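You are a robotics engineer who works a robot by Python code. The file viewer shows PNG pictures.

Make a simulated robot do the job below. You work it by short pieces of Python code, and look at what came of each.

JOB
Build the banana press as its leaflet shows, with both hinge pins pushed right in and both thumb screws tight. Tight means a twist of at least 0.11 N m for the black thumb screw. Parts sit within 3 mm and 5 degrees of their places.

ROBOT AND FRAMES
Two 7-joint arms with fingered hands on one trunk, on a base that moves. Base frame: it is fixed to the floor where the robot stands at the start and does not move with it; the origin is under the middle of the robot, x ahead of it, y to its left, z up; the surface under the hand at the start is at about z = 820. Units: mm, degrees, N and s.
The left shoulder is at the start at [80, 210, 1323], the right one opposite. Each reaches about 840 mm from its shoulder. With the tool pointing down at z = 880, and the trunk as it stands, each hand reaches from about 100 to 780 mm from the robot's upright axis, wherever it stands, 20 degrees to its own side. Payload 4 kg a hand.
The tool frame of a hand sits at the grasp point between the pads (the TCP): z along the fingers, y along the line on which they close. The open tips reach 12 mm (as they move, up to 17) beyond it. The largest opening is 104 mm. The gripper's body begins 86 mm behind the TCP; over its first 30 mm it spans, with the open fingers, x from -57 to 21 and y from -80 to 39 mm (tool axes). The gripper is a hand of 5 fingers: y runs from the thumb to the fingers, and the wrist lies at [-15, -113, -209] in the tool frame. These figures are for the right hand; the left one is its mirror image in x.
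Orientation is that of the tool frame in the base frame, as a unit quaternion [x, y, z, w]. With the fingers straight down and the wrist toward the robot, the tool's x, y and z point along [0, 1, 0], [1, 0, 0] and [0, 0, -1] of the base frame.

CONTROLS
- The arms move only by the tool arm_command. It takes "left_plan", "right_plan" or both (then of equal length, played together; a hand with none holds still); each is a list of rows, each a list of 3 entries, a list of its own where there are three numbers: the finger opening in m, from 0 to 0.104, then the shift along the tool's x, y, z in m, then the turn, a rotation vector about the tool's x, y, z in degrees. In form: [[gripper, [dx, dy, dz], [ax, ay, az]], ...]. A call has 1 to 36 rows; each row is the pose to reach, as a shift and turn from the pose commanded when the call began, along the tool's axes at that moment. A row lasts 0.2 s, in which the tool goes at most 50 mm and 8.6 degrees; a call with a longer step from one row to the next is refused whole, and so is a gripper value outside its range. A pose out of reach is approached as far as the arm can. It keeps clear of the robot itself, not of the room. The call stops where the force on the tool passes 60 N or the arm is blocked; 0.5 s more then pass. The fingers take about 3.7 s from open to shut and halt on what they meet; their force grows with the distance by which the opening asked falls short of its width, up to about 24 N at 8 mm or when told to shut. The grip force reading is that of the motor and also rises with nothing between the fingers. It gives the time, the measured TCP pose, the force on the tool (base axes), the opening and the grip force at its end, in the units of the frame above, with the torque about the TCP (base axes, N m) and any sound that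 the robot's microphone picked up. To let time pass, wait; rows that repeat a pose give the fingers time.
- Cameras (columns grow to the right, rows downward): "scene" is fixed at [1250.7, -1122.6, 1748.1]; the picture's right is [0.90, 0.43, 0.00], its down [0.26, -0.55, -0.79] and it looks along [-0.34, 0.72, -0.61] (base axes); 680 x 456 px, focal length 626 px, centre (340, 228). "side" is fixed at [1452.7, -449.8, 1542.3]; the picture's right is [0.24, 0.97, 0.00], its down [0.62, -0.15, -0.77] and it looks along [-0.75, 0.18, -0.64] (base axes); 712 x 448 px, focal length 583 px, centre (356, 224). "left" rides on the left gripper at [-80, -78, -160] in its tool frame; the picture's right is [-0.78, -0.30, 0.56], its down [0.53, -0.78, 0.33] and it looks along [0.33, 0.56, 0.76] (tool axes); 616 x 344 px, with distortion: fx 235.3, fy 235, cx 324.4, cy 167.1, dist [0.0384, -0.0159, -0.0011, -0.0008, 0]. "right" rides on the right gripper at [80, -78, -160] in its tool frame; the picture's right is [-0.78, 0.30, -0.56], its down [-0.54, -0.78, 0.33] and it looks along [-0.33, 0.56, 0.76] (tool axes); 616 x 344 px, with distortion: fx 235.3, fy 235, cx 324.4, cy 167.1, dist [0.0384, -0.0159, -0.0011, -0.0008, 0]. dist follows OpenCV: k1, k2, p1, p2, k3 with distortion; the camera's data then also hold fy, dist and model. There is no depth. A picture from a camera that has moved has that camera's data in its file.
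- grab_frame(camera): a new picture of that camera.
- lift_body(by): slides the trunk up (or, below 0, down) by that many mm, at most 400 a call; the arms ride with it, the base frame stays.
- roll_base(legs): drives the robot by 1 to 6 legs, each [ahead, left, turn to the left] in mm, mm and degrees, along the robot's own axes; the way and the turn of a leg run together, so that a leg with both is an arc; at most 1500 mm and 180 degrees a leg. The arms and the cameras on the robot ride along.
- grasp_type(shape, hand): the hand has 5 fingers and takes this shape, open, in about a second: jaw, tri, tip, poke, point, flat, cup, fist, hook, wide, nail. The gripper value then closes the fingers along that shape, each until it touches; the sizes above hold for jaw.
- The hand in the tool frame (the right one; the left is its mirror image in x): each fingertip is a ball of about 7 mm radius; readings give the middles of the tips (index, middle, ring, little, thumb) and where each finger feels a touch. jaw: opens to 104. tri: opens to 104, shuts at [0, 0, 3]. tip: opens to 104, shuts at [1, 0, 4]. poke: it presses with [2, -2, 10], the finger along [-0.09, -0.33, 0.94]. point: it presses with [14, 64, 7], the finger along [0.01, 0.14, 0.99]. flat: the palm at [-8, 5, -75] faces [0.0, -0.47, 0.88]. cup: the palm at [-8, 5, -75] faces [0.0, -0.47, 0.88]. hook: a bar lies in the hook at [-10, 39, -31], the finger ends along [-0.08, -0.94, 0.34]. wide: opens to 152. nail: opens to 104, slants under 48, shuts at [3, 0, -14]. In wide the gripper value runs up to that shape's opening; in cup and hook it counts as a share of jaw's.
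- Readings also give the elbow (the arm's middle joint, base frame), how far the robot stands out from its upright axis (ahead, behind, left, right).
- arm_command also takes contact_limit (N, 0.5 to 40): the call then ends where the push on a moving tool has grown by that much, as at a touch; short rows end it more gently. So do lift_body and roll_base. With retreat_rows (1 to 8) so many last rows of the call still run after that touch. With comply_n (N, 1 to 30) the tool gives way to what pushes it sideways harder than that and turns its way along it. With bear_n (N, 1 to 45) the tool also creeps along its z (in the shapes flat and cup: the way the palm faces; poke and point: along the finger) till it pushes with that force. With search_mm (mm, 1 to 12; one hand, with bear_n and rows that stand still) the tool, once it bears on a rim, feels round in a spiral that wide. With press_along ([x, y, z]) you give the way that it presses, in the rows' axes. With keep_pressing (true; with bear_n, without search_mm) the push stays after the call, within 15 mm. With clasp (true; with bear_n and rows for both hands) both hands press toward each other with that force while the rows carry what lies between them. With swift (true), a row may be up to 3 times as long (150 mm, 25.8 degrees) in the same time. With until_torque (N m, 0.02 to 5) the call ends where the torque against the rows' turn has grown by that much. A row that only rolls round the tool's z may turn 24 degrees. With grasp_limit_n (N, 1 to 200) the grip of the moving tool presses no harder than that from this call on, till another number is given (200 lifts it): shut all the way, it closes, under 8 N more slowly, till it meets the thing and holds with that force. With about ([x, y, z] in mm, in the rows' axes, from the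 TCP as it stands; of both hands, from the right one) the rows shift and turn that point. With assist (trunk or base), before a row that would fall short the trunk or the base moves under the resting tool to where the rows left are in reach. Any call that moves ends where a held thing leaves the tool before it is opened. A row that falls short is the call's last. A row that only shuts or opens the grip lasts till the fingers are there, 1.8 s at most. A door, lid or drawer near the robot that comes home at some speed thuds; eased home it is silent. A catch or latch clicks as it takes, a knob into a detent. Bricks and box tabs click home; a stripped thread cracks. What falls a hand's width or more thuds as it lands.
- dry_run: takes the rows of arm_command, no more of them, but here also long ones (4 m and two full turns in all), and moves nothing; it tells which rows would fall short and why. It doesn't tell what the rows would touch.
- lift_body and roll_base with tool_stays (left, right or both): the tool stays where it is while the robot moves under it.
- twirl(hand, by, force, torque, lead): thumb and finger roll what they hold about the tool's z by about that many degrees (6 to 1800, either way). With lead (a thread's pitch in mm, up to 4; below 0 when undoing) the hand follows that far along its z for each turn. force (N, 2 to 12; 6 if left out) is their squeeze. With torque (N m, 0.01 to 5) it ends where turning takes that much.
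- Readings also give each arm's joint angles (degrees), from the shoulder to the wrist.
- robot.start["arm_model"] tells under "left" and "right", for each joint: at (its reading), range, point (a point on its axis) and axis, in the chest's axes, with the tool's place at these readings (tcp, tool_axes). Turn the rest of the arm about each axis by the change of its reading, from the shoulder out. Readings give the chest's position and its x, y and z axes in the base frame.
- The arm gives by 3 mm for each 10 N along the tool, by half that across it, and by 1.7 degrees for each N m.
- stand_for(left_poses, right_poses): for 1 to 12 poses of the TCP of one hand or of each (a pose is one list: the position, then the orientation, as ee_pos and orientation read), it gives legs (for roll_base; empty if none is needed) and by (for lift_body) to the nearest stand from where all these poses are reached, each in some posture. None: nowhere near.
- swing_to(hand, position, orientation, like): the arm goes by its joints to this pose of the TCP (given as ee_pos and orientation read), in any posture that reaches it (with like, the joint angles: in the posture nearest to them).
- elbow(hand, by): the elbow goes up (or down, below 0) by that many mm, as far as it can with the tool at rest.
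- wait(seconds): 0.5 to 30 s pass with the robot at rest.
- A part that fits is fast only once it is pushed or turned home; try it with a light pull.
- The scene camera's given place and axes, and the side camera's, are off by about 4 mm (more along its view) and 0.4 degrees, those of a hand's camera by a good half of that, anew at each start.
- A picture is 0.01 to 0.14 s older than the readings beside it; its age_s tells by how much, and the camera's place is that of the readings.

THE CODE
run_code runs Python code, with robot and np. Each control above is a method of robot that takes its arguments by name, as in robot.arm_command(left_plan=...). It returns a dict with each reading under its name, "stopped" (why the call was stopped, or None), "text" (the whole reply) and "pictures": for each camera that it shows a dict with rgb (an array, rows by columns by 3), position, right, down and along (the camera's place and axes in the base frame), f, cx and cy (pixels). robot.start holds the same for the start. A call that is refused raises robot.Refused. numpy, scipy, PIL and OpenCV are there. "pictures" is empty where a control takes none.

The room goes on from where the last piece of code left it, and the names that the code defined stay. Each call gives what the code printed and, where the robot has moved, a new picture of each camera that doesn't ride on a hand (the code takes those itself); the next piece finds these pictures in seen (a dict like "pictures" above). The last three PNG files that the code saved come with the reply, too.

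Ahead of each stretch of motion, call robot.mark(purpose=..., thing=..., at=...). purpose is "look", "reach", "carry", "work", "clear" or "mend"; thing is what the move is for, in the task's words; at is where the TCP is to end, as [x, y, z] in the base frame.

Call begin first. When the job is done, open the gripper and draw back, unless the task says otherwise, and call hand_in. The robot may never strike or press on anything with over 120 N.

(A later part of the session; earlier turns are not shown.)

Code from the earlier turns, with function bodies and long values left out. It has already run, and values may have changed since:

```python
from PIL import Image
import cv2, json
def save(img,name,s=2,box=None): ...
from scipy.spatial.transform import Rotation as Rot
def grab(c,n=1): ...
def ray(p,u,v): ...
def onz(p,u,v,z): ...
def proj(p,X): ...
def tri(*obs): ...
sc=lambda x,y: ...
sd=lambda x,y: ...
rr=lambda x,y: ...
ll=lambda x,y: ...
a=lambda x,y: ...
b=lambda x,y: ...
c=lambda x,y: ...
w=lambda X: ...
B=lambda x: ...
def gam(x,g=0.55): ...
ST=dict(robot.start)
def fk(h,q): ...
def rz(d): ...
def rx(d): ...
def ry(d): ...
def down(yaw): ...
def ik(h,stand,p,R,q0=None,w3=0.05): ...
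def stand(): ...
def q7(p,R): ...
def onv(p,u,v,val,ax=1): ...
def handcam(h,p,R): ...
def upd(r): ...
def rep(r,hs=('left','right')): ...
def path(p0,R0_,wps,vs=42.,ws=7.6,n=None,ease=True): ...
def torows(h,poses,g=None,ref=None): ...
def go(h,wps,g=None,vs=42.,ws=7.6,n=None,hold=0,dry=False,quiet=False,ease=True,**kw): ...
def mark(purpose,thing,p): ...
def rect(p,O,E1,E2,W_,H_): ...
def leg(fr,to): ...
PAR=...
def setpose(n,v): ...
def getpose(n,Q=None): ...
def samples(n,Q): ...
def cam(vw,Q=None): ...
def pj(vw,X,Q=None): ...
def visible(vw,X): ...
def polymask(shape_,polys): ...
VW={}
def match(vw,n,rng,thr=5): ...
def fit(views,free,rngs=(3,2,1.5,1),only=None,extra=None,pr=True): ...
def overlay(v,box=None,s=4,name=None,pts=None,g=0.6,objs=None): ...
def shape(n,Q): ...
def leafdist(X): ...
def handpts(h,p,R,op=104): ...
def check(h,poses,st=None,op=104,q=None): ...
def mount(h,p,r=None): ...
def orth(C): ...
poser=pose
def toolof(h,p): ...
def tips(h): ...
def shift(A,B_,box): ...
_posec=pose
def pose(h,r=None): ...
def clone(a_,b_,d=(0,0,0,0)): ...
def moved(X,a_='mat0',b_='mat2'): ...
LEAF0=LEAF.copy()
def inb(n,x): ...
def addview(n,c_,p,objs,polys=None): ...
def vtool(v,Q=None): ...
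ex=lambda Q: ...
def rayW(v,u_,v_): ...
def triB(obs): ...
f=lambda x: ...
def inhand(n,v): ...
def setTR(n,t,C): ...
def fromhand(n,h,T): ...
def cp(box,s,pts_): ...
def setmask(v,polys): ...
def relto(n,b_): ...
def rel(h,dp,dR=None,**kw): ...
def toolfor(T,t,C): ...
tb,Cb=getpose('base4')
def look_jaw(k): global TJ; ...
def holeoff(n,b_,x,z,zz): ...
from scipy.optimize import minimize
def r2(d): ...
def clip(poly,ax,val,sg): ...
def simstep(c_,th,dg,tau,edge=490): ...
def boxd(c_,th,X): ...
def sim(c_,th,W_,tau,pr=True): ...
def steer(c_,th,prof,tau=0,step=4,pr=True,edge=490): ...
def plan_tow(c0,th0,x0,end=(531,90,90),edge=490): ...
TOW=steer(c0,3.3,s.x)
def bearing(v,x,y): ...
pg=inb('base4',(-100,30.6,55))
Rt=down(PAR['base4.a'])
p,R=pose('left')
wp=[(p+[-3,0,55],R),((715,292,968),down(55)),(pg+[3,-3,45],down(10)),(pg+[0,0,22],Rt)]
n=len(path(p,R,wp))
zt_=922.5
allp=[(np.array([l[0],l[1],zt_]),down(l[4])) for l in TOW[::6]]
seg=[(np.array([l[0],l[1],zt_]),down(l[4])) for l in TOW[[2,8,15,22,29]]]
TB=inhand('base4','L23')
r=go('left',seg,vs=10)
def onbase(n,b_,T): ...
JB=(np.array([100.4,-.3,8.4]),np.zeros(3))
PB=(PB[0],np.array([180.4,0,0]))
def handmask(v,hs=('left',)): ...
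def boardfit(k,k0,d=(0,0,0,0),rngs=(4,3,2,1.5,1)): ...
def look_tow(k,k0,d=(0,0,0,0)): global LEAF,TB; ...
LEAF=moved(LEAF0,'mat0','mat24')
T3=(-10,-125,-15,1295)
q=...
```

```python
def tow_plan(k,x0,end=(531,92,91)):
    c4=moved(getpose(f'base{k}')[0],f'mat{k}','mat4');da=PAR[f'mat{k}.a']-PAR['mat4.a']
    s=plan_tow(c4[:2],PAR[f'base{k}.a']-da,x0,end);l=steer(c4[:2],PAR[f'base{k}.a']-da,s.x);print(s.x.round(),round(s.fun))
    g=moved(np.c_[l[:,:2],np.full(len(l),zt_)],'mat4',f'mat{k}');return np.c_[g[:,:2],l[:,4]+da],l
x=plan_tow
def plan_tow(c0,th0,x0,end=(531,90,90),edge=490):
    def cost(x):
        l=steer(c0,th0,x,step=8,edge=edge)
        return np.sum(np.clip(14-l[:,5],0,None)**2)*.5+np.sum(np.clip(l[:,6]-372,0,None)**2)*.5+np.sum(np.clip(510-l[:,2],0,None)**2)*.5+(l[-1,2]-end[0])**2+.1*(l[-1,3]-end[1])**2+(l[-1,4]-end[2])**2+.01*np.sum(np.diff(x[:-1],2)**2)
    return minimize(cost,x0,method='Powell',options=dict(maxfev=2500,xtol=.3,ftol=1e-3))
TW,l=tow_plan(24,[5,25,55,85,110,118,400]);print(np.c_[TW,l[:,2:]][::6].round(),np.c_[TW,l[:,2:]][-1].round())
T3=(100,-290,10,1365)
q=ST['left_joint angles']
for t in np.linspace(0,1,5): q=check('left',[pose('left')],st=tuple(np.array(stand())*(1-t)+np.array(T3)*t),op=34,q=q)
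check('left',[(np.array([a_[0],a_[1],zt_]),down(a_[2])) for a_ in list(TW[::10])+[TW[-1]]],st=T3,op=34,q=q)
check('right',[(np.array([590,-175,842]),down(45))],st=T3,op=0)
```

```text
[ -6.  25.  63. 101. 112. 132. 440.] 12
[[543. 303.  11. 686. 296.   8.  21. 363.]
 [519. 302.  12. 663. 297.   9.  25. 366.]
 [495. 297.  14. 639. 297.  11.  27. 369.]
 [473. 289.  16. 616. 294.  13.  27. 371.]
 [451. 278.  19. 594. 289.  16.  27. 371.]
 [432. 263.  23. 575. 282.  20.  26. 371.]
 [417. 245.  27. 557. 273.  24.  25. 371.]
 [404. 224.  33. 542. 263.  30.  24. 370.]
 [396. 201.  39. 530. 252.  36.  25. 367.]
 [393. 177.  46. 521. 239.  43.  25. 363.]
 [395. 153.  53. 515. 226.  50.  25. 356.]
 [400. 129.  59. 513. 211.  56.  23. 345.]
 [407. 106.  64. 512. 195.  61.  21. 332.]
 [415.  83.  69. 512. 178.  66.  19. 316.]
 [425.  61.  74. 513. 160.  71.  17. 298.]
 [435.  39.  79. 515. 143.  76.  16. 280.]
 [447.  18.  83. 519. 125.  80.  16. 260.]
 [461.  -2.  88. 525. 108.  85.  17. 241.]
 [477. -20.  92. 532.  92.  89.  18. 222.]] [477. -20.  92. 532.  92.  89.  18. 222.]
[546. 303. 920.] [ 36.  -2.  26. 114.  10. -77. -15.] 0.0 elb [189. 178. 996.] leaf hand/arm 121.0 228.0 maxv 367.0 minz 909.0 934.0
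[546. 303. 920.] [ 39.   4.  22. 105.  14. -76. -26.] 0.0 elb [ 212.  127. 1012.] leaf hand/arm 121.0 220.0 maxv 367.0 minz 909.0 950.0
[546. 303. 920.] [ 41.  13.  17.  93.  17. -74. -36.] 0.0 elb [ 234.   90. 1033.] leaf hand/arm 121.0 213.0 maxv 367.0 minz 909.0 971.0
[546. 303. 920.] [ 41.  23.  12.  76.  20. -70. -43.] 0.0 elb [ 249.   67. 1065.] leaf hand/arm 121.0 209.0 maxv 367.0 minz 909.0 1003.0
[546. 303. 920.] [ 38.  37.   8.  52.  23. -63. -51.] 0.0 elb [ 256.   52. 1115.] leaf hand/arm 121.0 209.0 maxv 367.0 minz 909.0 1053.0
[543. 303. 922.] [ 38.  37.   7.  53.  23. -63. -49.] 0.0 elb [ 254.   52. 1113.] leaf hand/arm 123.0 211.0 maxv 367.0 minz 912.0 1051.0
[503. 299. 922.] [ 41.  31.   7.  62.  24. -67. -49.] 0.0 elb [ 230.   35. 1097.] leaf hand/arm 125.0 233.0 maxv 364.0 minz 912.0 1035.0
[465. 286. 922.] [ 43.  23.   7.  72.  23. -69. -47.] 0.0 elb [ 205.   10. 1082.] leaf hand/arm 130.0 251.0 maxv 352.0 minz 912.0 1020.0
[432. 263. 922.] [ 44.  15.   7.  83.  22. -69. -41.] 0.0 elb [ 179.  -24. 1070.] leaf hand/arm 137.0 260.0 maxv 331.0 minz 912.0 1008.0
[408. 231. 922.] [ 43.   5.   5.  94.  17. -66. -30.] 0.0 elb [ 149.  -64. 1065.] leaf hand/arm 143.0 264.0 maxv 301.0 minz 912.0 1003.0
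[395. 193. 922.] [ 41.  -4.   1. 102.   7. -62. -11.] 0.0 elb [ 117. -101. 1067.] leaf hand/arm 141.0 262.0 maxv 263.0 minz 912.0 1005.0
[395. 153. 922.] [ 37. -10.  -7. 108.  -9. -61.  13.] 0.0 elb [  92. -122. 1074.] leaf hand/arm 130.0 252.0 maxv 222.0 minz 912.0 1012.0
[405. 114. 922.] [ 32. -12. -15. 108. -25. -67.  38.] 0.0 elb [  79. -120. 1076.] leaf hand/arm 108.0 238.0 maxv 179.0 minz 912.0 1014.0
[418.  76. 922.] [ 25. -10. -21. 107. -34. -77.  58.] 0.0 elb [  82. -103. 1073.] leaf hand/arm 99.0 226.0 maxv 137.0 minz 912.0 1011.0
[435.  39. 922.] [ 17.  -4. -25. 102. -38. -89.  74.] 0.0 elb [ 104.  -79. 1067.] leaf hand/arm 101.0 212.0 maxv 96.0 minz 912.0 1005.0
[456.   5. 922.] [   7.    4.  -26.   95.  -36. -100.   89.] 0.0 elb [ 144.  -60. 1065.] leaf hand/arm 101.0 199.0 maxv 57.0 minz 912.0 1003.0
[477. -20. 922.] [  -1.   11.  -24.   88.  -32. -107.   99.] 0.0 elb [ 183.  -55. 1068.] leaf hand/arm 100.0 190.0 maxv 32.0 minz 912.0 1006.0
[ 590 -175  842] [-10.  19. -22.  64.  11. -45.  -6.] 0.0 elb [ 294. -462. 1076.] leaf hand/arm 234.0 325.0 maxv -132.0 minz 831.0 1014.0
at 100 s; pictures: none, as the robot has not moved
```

```python
lg=leg(stand(),(85,-300,10));print(lg)
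mark('carry','press base',pose('left')[0])
r=upd(robot.roll_base(legs=[lg],tool_stays='left'));rep(r)
look_tow(25,24)
pp=inb('mat25',(-188,-225,2));print(pp)
wp=[(pp+[0,-25,110],down(40)),(pp+[0,0,24],down(45))]
check('right',path(*pose('right'),wp),op=50)
R3=grab('right',4);save(gam(R3['rgb'],.8),'c.png',2)
```

```text
[139.54268121928686, -350.6515089394793, 45.6]
stopped: None t 108.4
left [540.5 303.9 920.7] y [ 0.982  0.191 -0.003] z [-0.003 -0.    -1.   ] 
  F [ 7.8 -1.7 -4.4] T [-0.01 -0.02  0.01] open 25.9 gf 24.4 
  q [32.4, 44.1, 18.1, 56.5, 14.8, -73.6, -49.1] elb [ 272.4   40.3 1065.9]
right [ 574.  -370.8 1054.3] y [ 0.983  0.186 -0.003] z [-0.002 -0.002 -1.   ] 
  F [ 0.2 -0.3 -0.7] T [-0.03  0.02  0.05] open 103.6 gf 0.0 
  q [4.9, 25.7, -15.5, 117.9, -0.2, -106.2, 11.2] elb [ 316.5 -490.6 1019.9]
  > left_touch: [[-9.9, 17.2, 4.2], [8.2, 17.7, 3.9], -, -, [0.9, -16.7, 2.9]]
  stand [  86.8 -306.    10.7 1295.7]
mat25.u=763.79(0.15) mat25.v=72.91(0.14) mat25.a=3.68(0.04) green25.u=742.49(0.31) green25.v=-28.19(0.23) green25.a=3.39(0.17) rack25.u=979.08(0.32) rack25.v=-103.88(0.13) rack25.a=3.70(0.12)
[('SC25', 'mat25', 100, 0.11), ('SC25', 'green25', 109, 0.01), ('SC25', 'rack25', 100, 0.12), ('SD25', 'mat25', 122, 0.18), ('SD25', 'green25', 104, 0.26), ('SD25', 'rack25', 85, 0.13)]
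base25.u=644.85(0.11) base25.v=293.04(0.07) base25.a=11.27(0.04)
[('L25', 'base25', 322, 0.38), ('SC25', 'base25', 97, 0.14), ('SD25', 'base25', 317, 0.27)]
board moved [-42.5   4.6  -0. ] leaf [[565.0, 52.0, 1095.0], [566.0, 205.0, 833.0]]
[ 590.62815222 -163.696922    830.98551718]
[ 576. -353. 1051.] [   1.   26.  -15.  115.   -1. -104.   11.] 0.0 elb [ 317. -484. 1018.] leaf hand/arm 347.0 454.0 maxv -266.0 minz 1040.0 956.0
[ 579. -321. 1042.] [  -3.   26.  -14.  112.   -1. -101.   12.] 0.0 elb [ 318. -475. 1018.] leaf hand/arm 321.0 430.0 maxv -241.0 minz 1030.0 956.0
[ 583. -283. 1026.] [ -8.  27. -14. 106.  -1. -96.  11.] 0.0 elb [ 318. -465. 1019.] leaf hand/arm 289.0 400.0 maxv -211.0 minz 1014.0 957.0
[ 587. -247. 1004.] [-11.  27. -14. 101.   0. -90.   9.] 0.0 elb [ 315. -457. 1019.] leaf hand/arm 260.0 373.0 maxv -186.0 minz 993.0 957.0
[ 589. -216.  977.] [-14.  27. -13.  94.   2. -83.   6.] 0.0 elb [ 313. -453. 1019.] leaf hand/arm 233.0 349.0 maxv -166.0 minz 966.0 957.0
[ 591. -190.  944.] [-16.  26. -12.  87.   5. -76.   1.] 0.0 elb [ 309. -449. 1018.] leaf hand/arm 214.0 330.0 maxv -144.0 minz 933.0 956.0
[ 591. -174.  906.] [-18.  25. -11.  81.   6. -68.  -2.] 0.0 elb [ 302. -448. 1016.] leaf hand/arm 213.0 318.0 maxv -127.0 minz 895.0 954.0
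[ 591. -166.  874.] [-20.  24. -10.  75.   7. -62.  -4.] 0.0 elb [ 298. -447. 1014.] leaf hand/arm 215.0 313.0 maxv -118.0 minz 863.0 952.0
[ 591. -164.  855.] [-21.  24.  -9.  72.   7. -59.  -6.] 0.0 elb [ 295. -446. 1014.] leaf hand/arm 220.0 313.0 maxv -115.0 minz 844.0 952.0
at 108 s; pictures: scene, side, a.png, b.png, c.png
```

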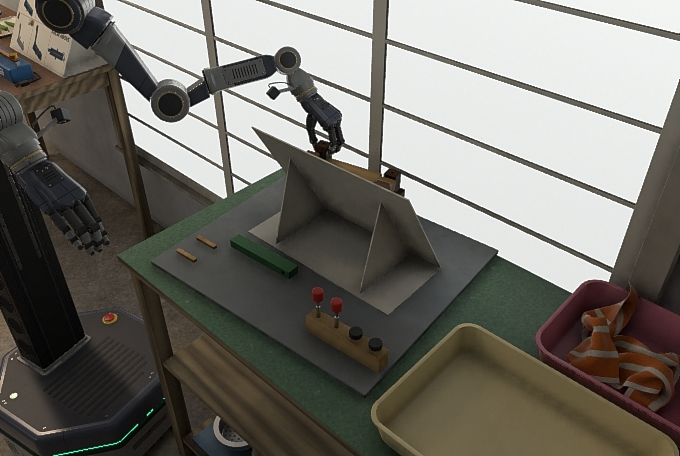

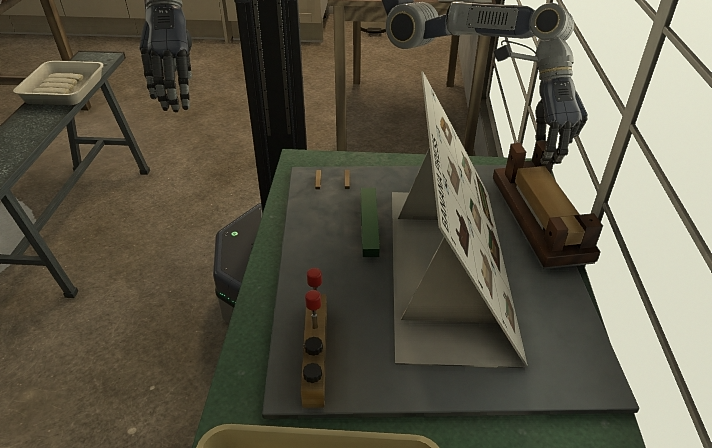

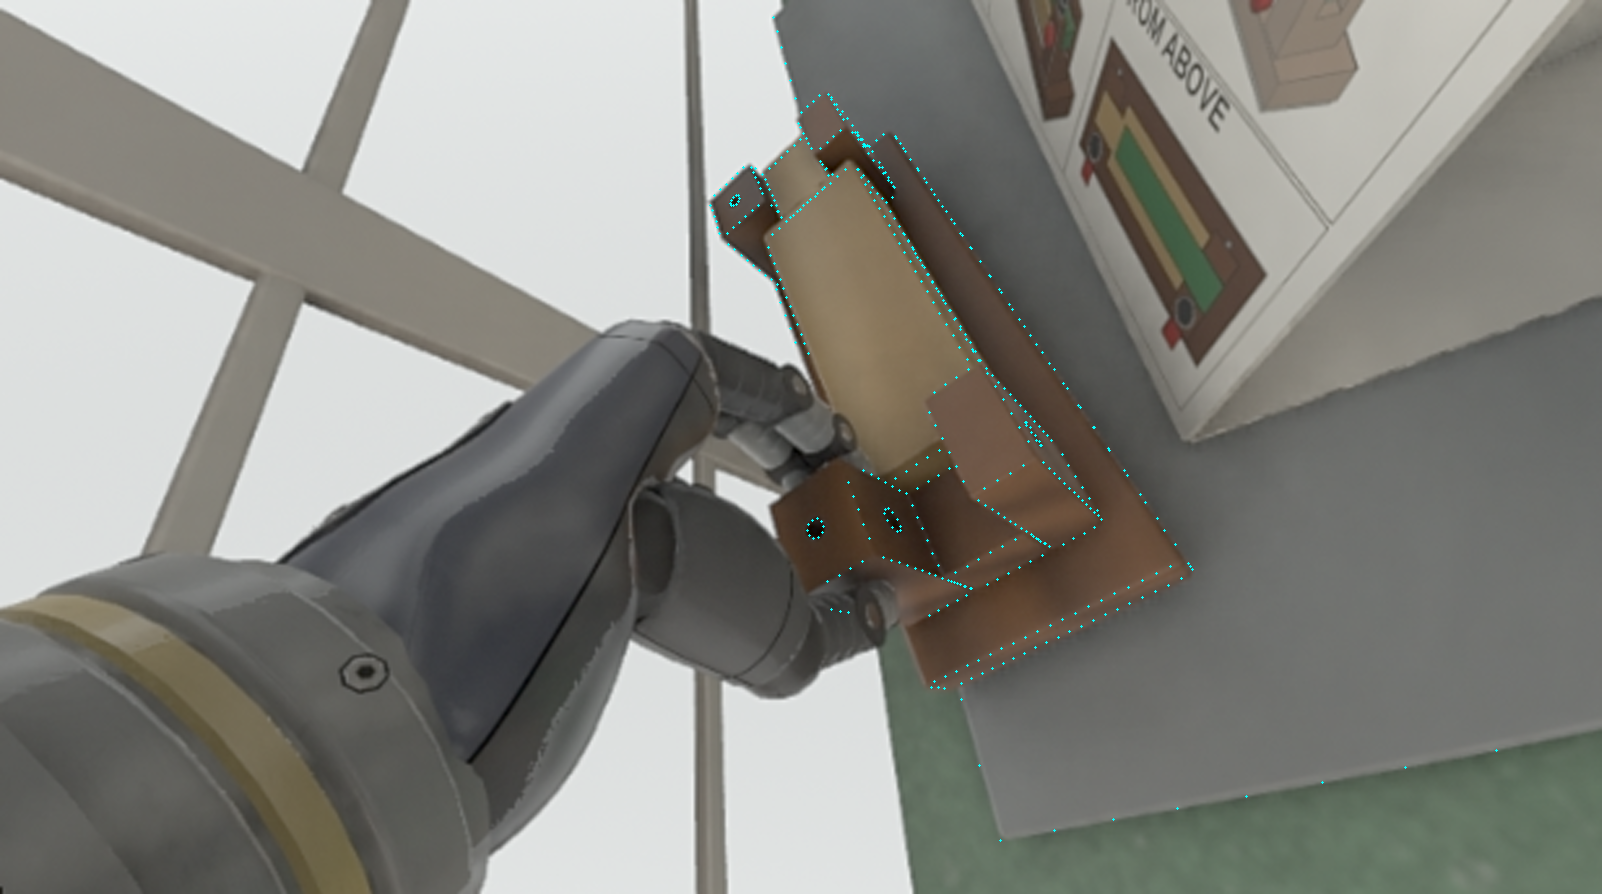

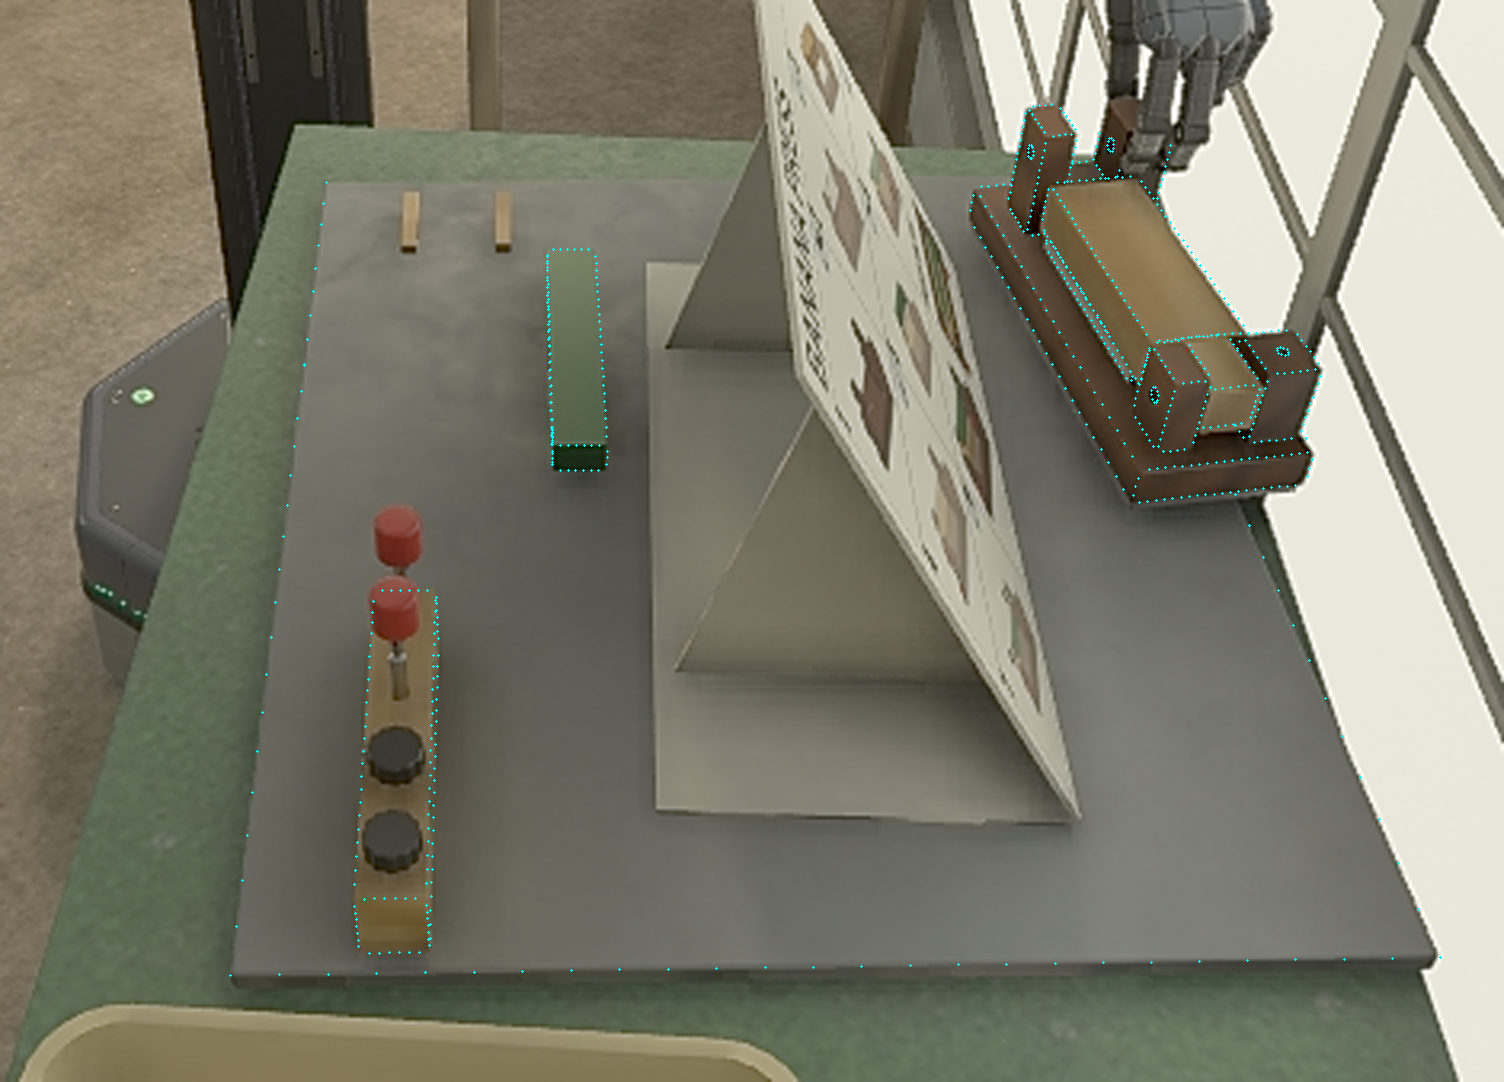

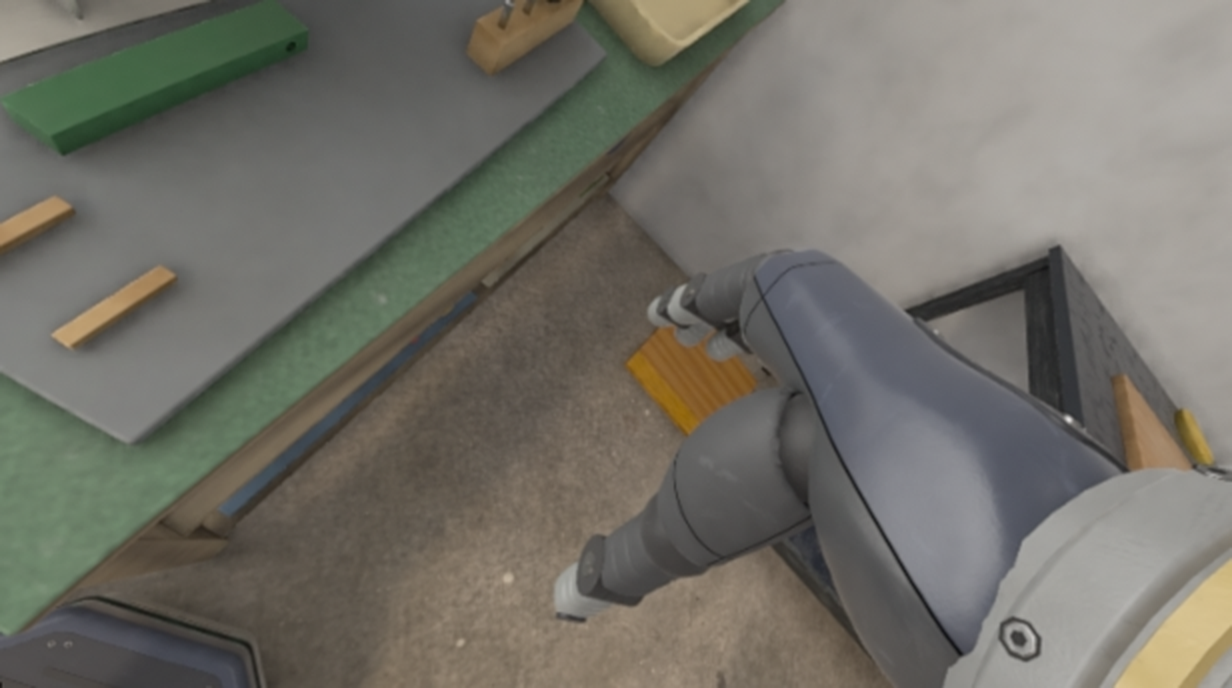

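```python
addview('R25','right',R3,['mat25','green25','rack25'])
keep=dict(PAR)
fit(['L25','SC25','SD25','R25'],['base25:uvzabc','mat25:uvzabc','rack25:uvza','green25:uvza','L25:uvzabc','R25:uvzabc'],only=['base25','mat25','rack25','green25'],rngs=(2,1.5,1))
PAR.update(keep)
save(gam(VW['SD25']['p']['rgb'],.45),'a.png',4,(250,370,660,448));save(gam(VW['SC25']['p']['rgb'],.45),'b.png',4,(130,230,520,410));save(gam(R3['rgb'],.6),'c.png',5,(0,0,330,250))
```

```text
base25.u=645.32(0.33) base25.v=292.65(0.18) base25.z=864.16(0.29) base25.a=11.28(0.06) base25.b=0.01(0.08) base25.c=0.09(0.15) mat25.u=763.70(0.24) mat25.v=72.97(0.14) mat25.z=828.71(0.37) mat25.a=3.69(0.03) mat25.b=-0.00(0.09) mat25.c=-0.01(0.06) rack25.u=979.11(0.32) rack25.v=-103.87(0.13) rack25.z=831.19(0.35) rack25.a=3.73(0.11) green25.u=742.43(0.32) green25.v=-28.18(0.22) green25.z=831.03(0.32) green25.a=3.44(0.12)
[('L25', 'base25', 343, 0.25), ('L25', 'mat25', 32, 0.12), ('SC25', 'base25', 101, 0.14), ('SC25', 'mat25', 100, 0.12), ('SC25', 'green25', 109, 0.01), ('SC25', 'rack25', 100, 0.13), ('SD25', 'base25', 321, 0.13), ('SD25', 'mat25', 122, 0.14), ('SD25', 'green25', 104, 0.26), ('SD25', 'rack25', 84, 0.16), ('R25', 'mat25', 52, 0.13), ('R25', 'green25', 102, 0.14), ('R25', 'rack25', 70, 0.11)]
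at 108 s; pictures: a.png, b.png, c.png
```

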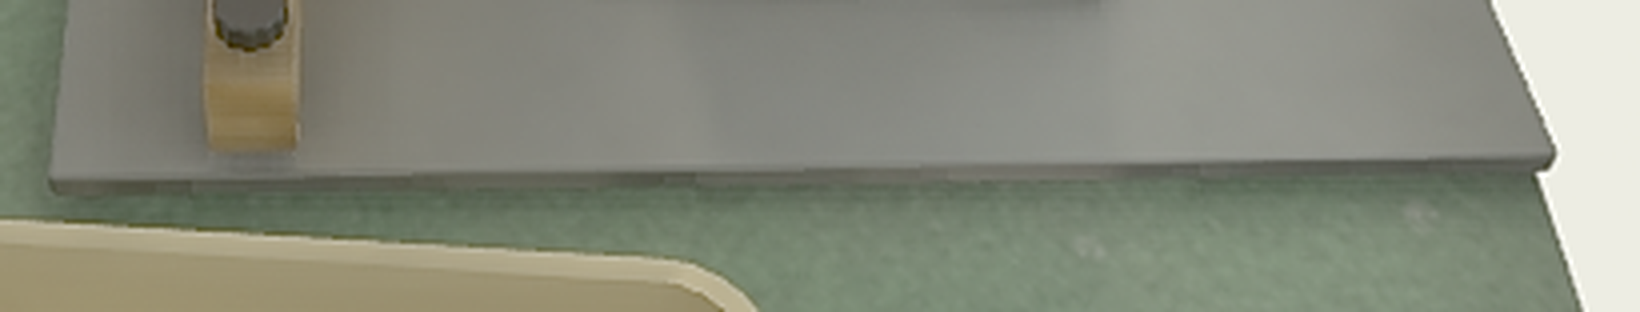

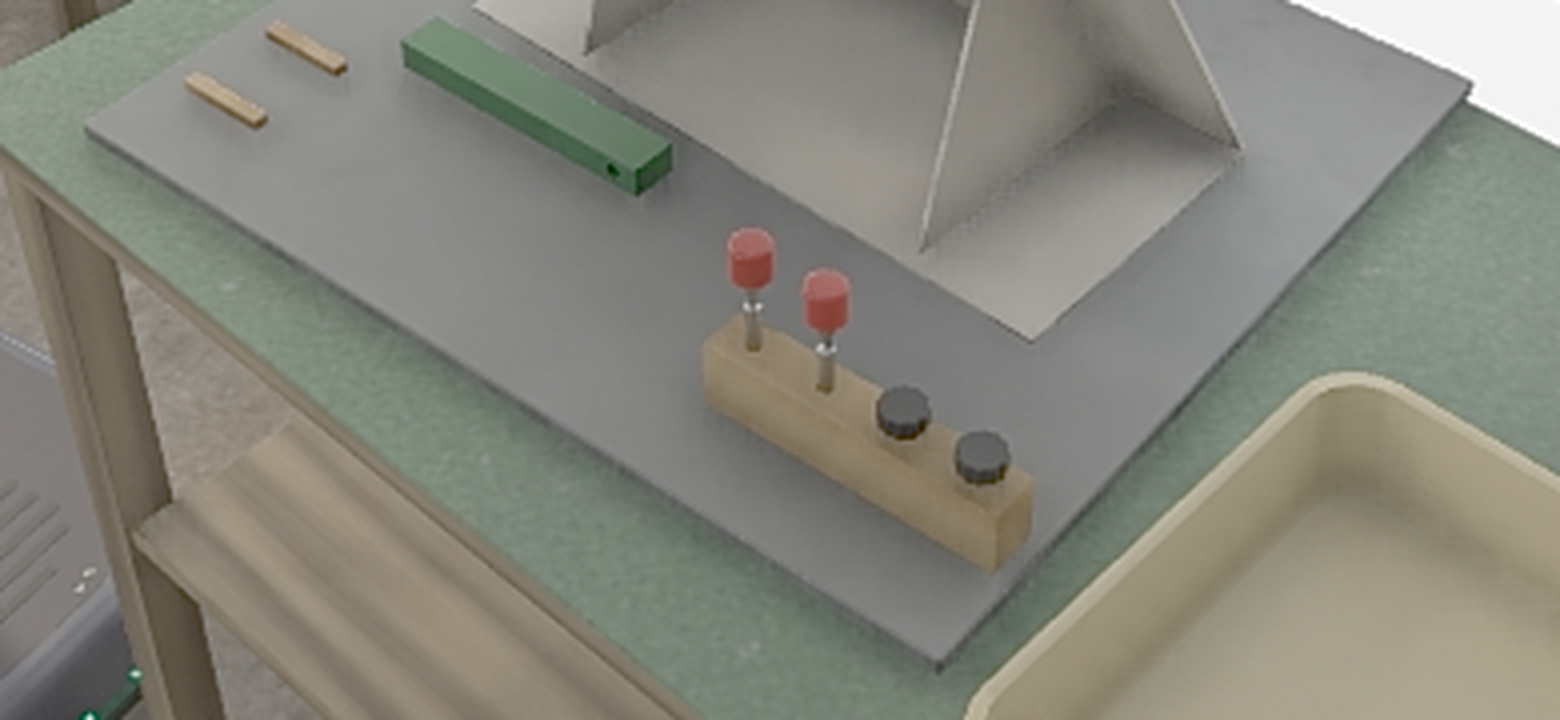

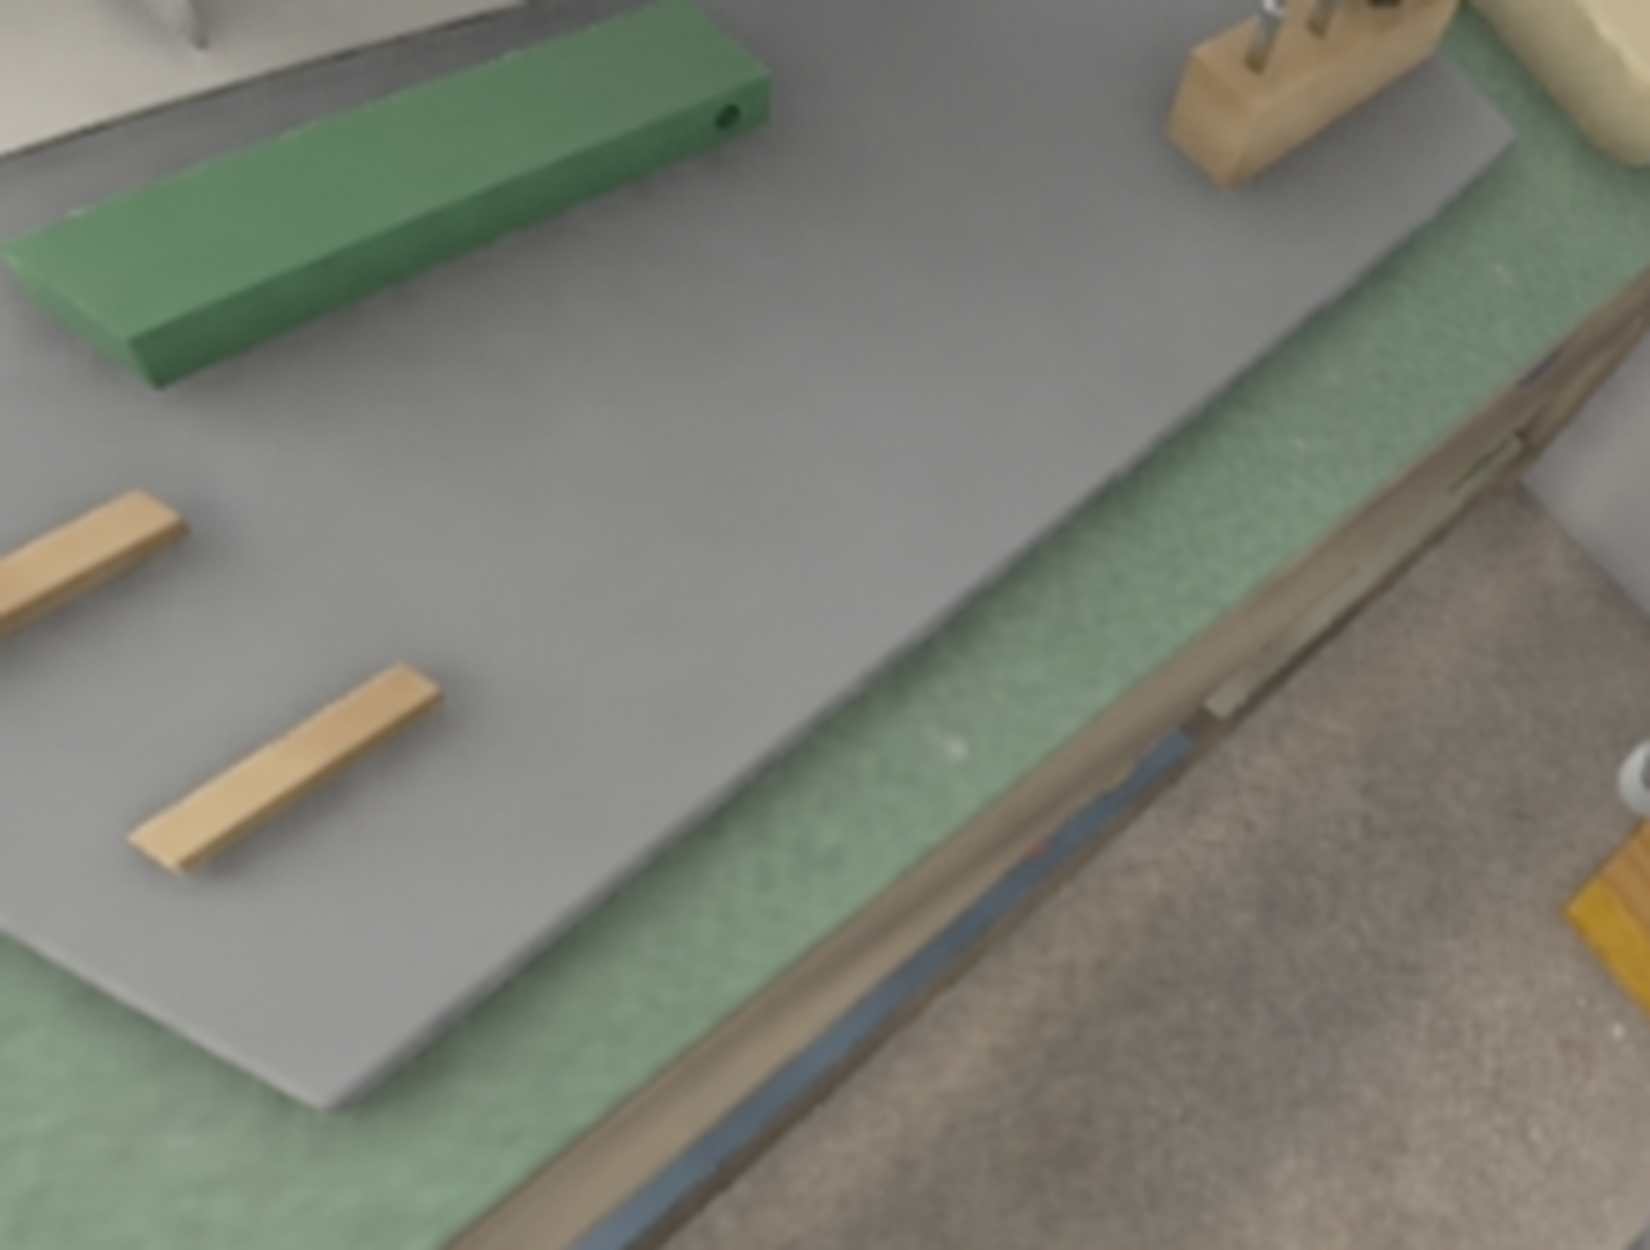

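```python
mark('reach','board under the press',pp+[0,0,11])
r=go('right',wp,g=30,vs=34)
mark('work','board under the press',pp+[0,0,11])
r=go('right',[pose('right')],g=30,hold=9,bear_n=22,keep_pressing=True)
```

```text
stopped: None t 111.7
right [ 589.8 -165.2  855.6] y [0.707 0.707 0.003] z [ 0.003  0.    -1.   ] 
  F [ 0.3 -1.  -0.7] T [-0.01  0.02  0.01] open 28.9 gf 0.0 
  q [-9.7, 24.6, -25.0, 73.5, 10.5, -58.6, -0.7] elb [ 307.2 -466.5 1014.1]
  > left_touch: [[-9.0, 17.4, 4.1], [9.1, 17.1, 3.6], -, -, [-0.2, -17.2, 3.5]]
  > right joints allow a turn about the tool's z of: [120.0, -90.0]
  stand [  86.7 -305.9   10.7 1295.5]
stopped: None t 114.2
right [ 591.8 -164.7  843.9] y [ 0.707  0.707 -0.002] z [-0.002 -0.001 -1.   ] 
  F [-2.6 -2.6 22.3] T [-0.4   0.52 -0.03] open 30.4 gf 0.1 
  q [-10.1, 25.2, -25.0, 70.3, 10.9, -56.4, -0.9] elb [ 310.6 -464.8 1017.3]
  > left_mean force: [5.91, -0.47, -2.06]
  > left_touch: [[-7.9, 18.0, 3.3], [9.0, 17.9, 3.7], -, -, [-0.5, -15.1, 2.7]]
  > right_mean force: [-2.33, -1.05, 15.97]
  > right_still pressing with: 22
  > right_touch: [[10.4, 23.4, 11.1], -, -, -, [4.4, -28.5, 11.6]]
  > right joints allow a turn about the tool's z of: [110.0, -90.0]
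  stand [  86.7 -305.9   10.7 1296. ]
at 114 s; pictures: scene, side
```

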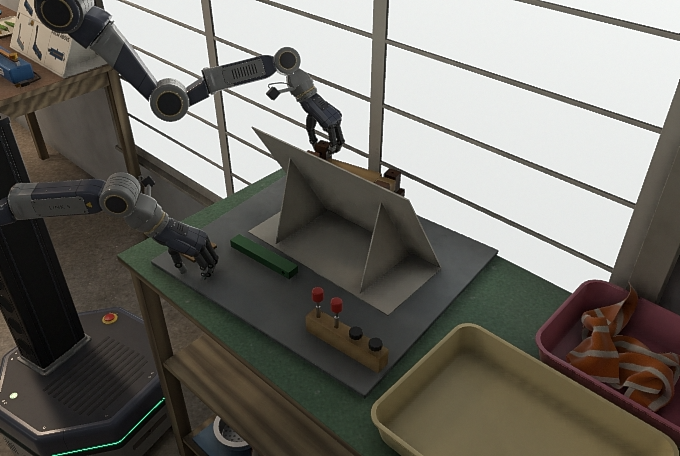

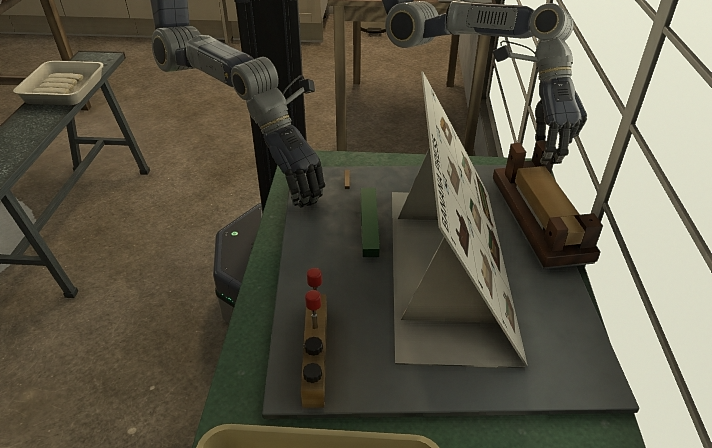

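```python
mark('carry','press base',(470,0,921))
z_=pose('left')[0][2]+0.8
seg=[(np.array([a_[0],a_[1],z_]),down(a_[2])) for a_ in TW[[3,9,16,23,30]]]
r=go('left',seg,vs=3.6,contact_limit=9);print(w(ST['right_wrist_force']))
look_tow(26,25,(-2,0,0,.4))
```

```text
stopped: None t 121.5
left [432.6 263.3 916.8] y [ 0.924  0.382 -0.005] z [-0.002 -0.009 -1.   ] 
  F [ 5.7  1.6 -8.4] T [-0.01 -0.09  0.11] open 26.6 gf 24.0 
  q [31.7, 24.0, 21.8, 86.5, 15.5, -81.0, -40.5] elb [ 207.3  -20.6 1015.6]
  > left_touch: [[-9.0, 17.3, 3.9], [6.7, 17.7, 4.3], -, -, [0.1, -17.2, 3.2]]
  > right_still pressing with: 22
  > right_touch: [[10.2, 19.0, 12.3], -, -, -, [3.9, -22.3, 10.0]]
  > left joints allow a turn about the tool's z of: [140.0, -190.0]
  stand [  86.7 -305.9   10.7 1295.9]
[-0.1 -0.1 22.1]
mat26.u=760.46(0.14) mat26.v=73.06(0.15) mat26.a=4.24(0.04) green26.u=739.82(0.31) green26.v=-27.87(0.22) green26.a=4.09(0.15) rack26.u=976.98(0.30) rack26.v=-101.63(0.13) rack26.a=4.18(0.13)
[('SC26', 'mat26', 100, 0.12), ('SC26', 'green26', 108, 0.12), ('SC26', 'rack26', 101, 0.11), ('SD26', 'mat26', 128, 0.24), ('SD26', 'green26', 104, 0.13), ('SD26', 'rack26', 85, 0.17)]
base26.u=536.81(0.11) base26.v=274.71(0.08) base26.a=23.91(0.04)
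[('L26', 'base26', 276, 0.35), ('SC26', 'base26', 127, 0.25), ('SD26', 'base26', 273, 0.14)]
board moved [-45.8   4.8  -0. ] leaf [[562.0, 51.0, 1095.0], [562.0, 203.0, 833.0]]
at 122 s; pictures: scene, side, a.png, b.png
```

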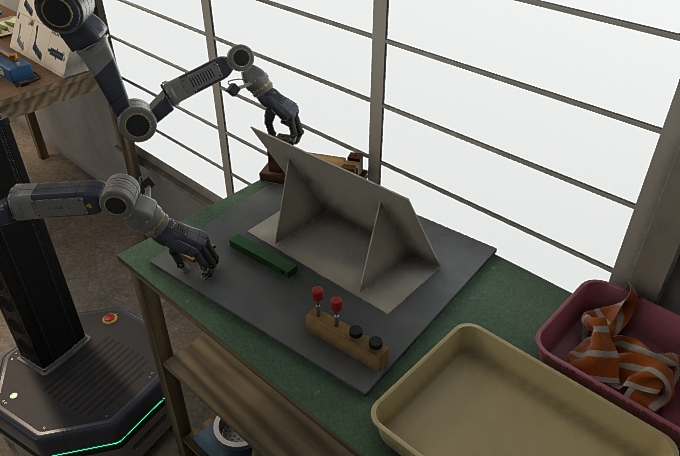

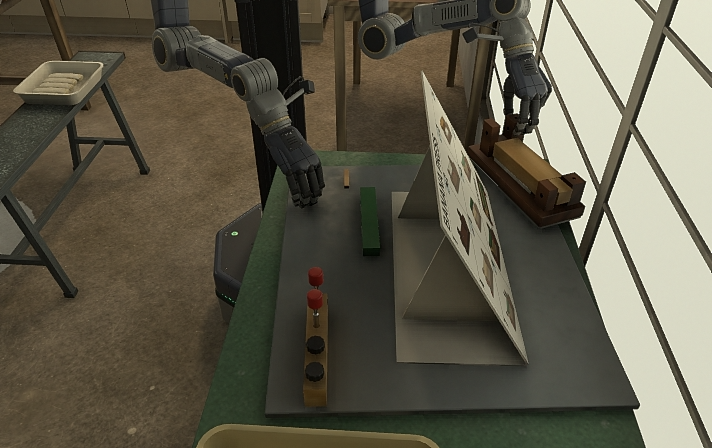

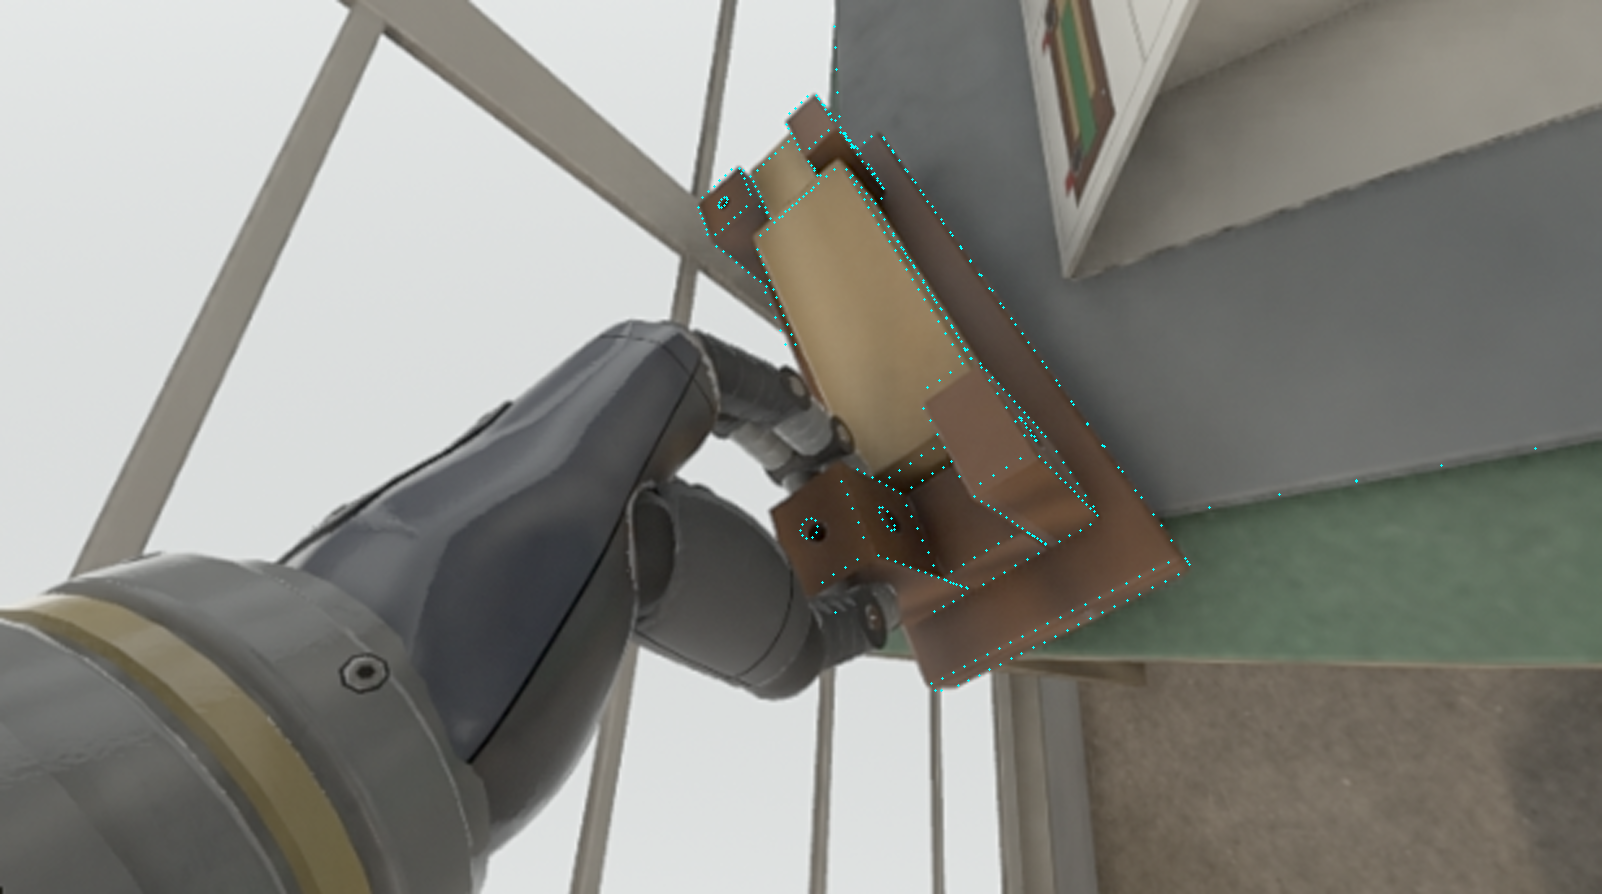

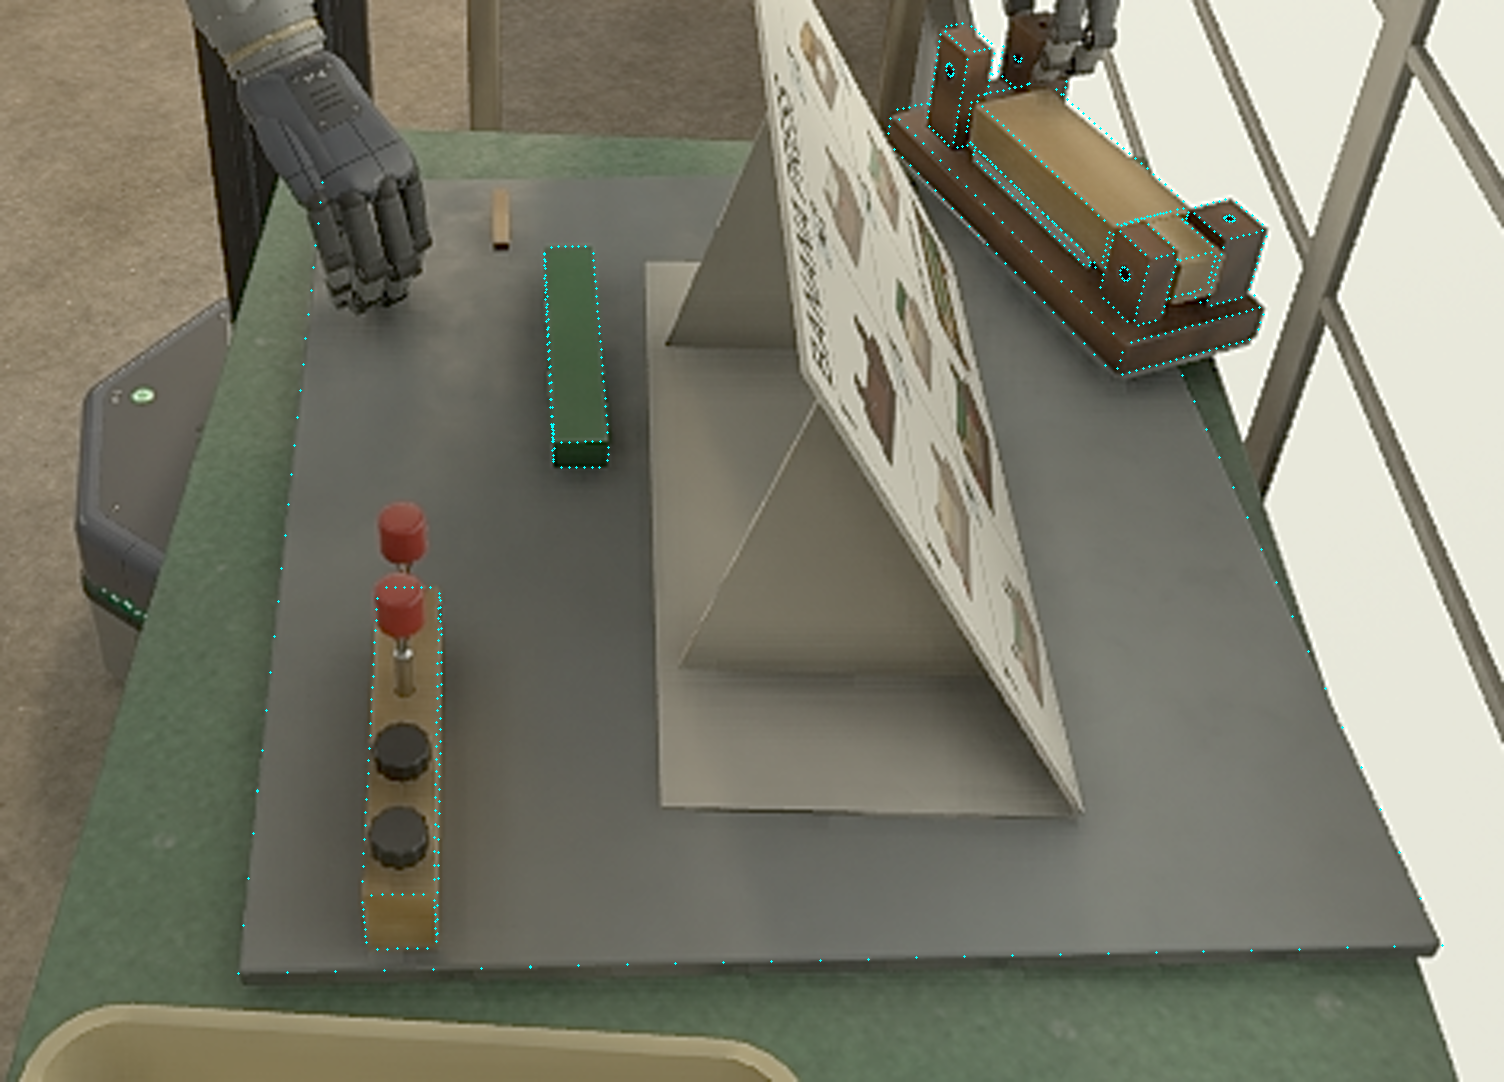

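```python
fit(['L26','SC26','SD26'],['base26:uvzabc','L26:uvzabc'],only=['base26','mat26'],rngs=(2,1.5,1));print(vtool('L26')[0],_posec('left')[0],poser('left')[0])
R4=grab('right',8);save(gam(R4['rgb'],.6),'c.png',2.6)
S_=grab('scene',20);D_=grab('side',20)
i1=Image.fromarray(gam(S_['rgb'],.5).astype(np.uint8)).crop((245,135,315,200)).resize((840,780),Image.BICUBIC);i2=Image.fromarray(gam(D_['rgb'],.5).astype(np.uint8)).crop((525,175,595,240)).resize((840,780),Image.BICUBIC)
Image.fromarray(np.hstack([i1,i2])).save('a.png')
```

```text
base26.u=537.53(0.26) base26.v=274.83(0.17) base26.z=863.34(0.22) base26.a=23.88(0.08) base26.b=-0.74(0.08) base26.c=-0.22(0.16)
[('L26', 'base26', 332, 0.25), ('L26', 'mat26', 18, 0.16), ('SC26', 'base26', 134, 0.13), ('SC26', 'mat26', 100, 0.12), ('SD26', 'base26', 299, 0.14), ('SD26', 'mat26', 129, 0.25)]
[433.22432651 262.88436929 917.2215921 ] [432.84734896 262.81074959 915.82391932] [432.26758036 263.83543918 917.7       ]
at 122 s; pictures: c.png, a.png
```

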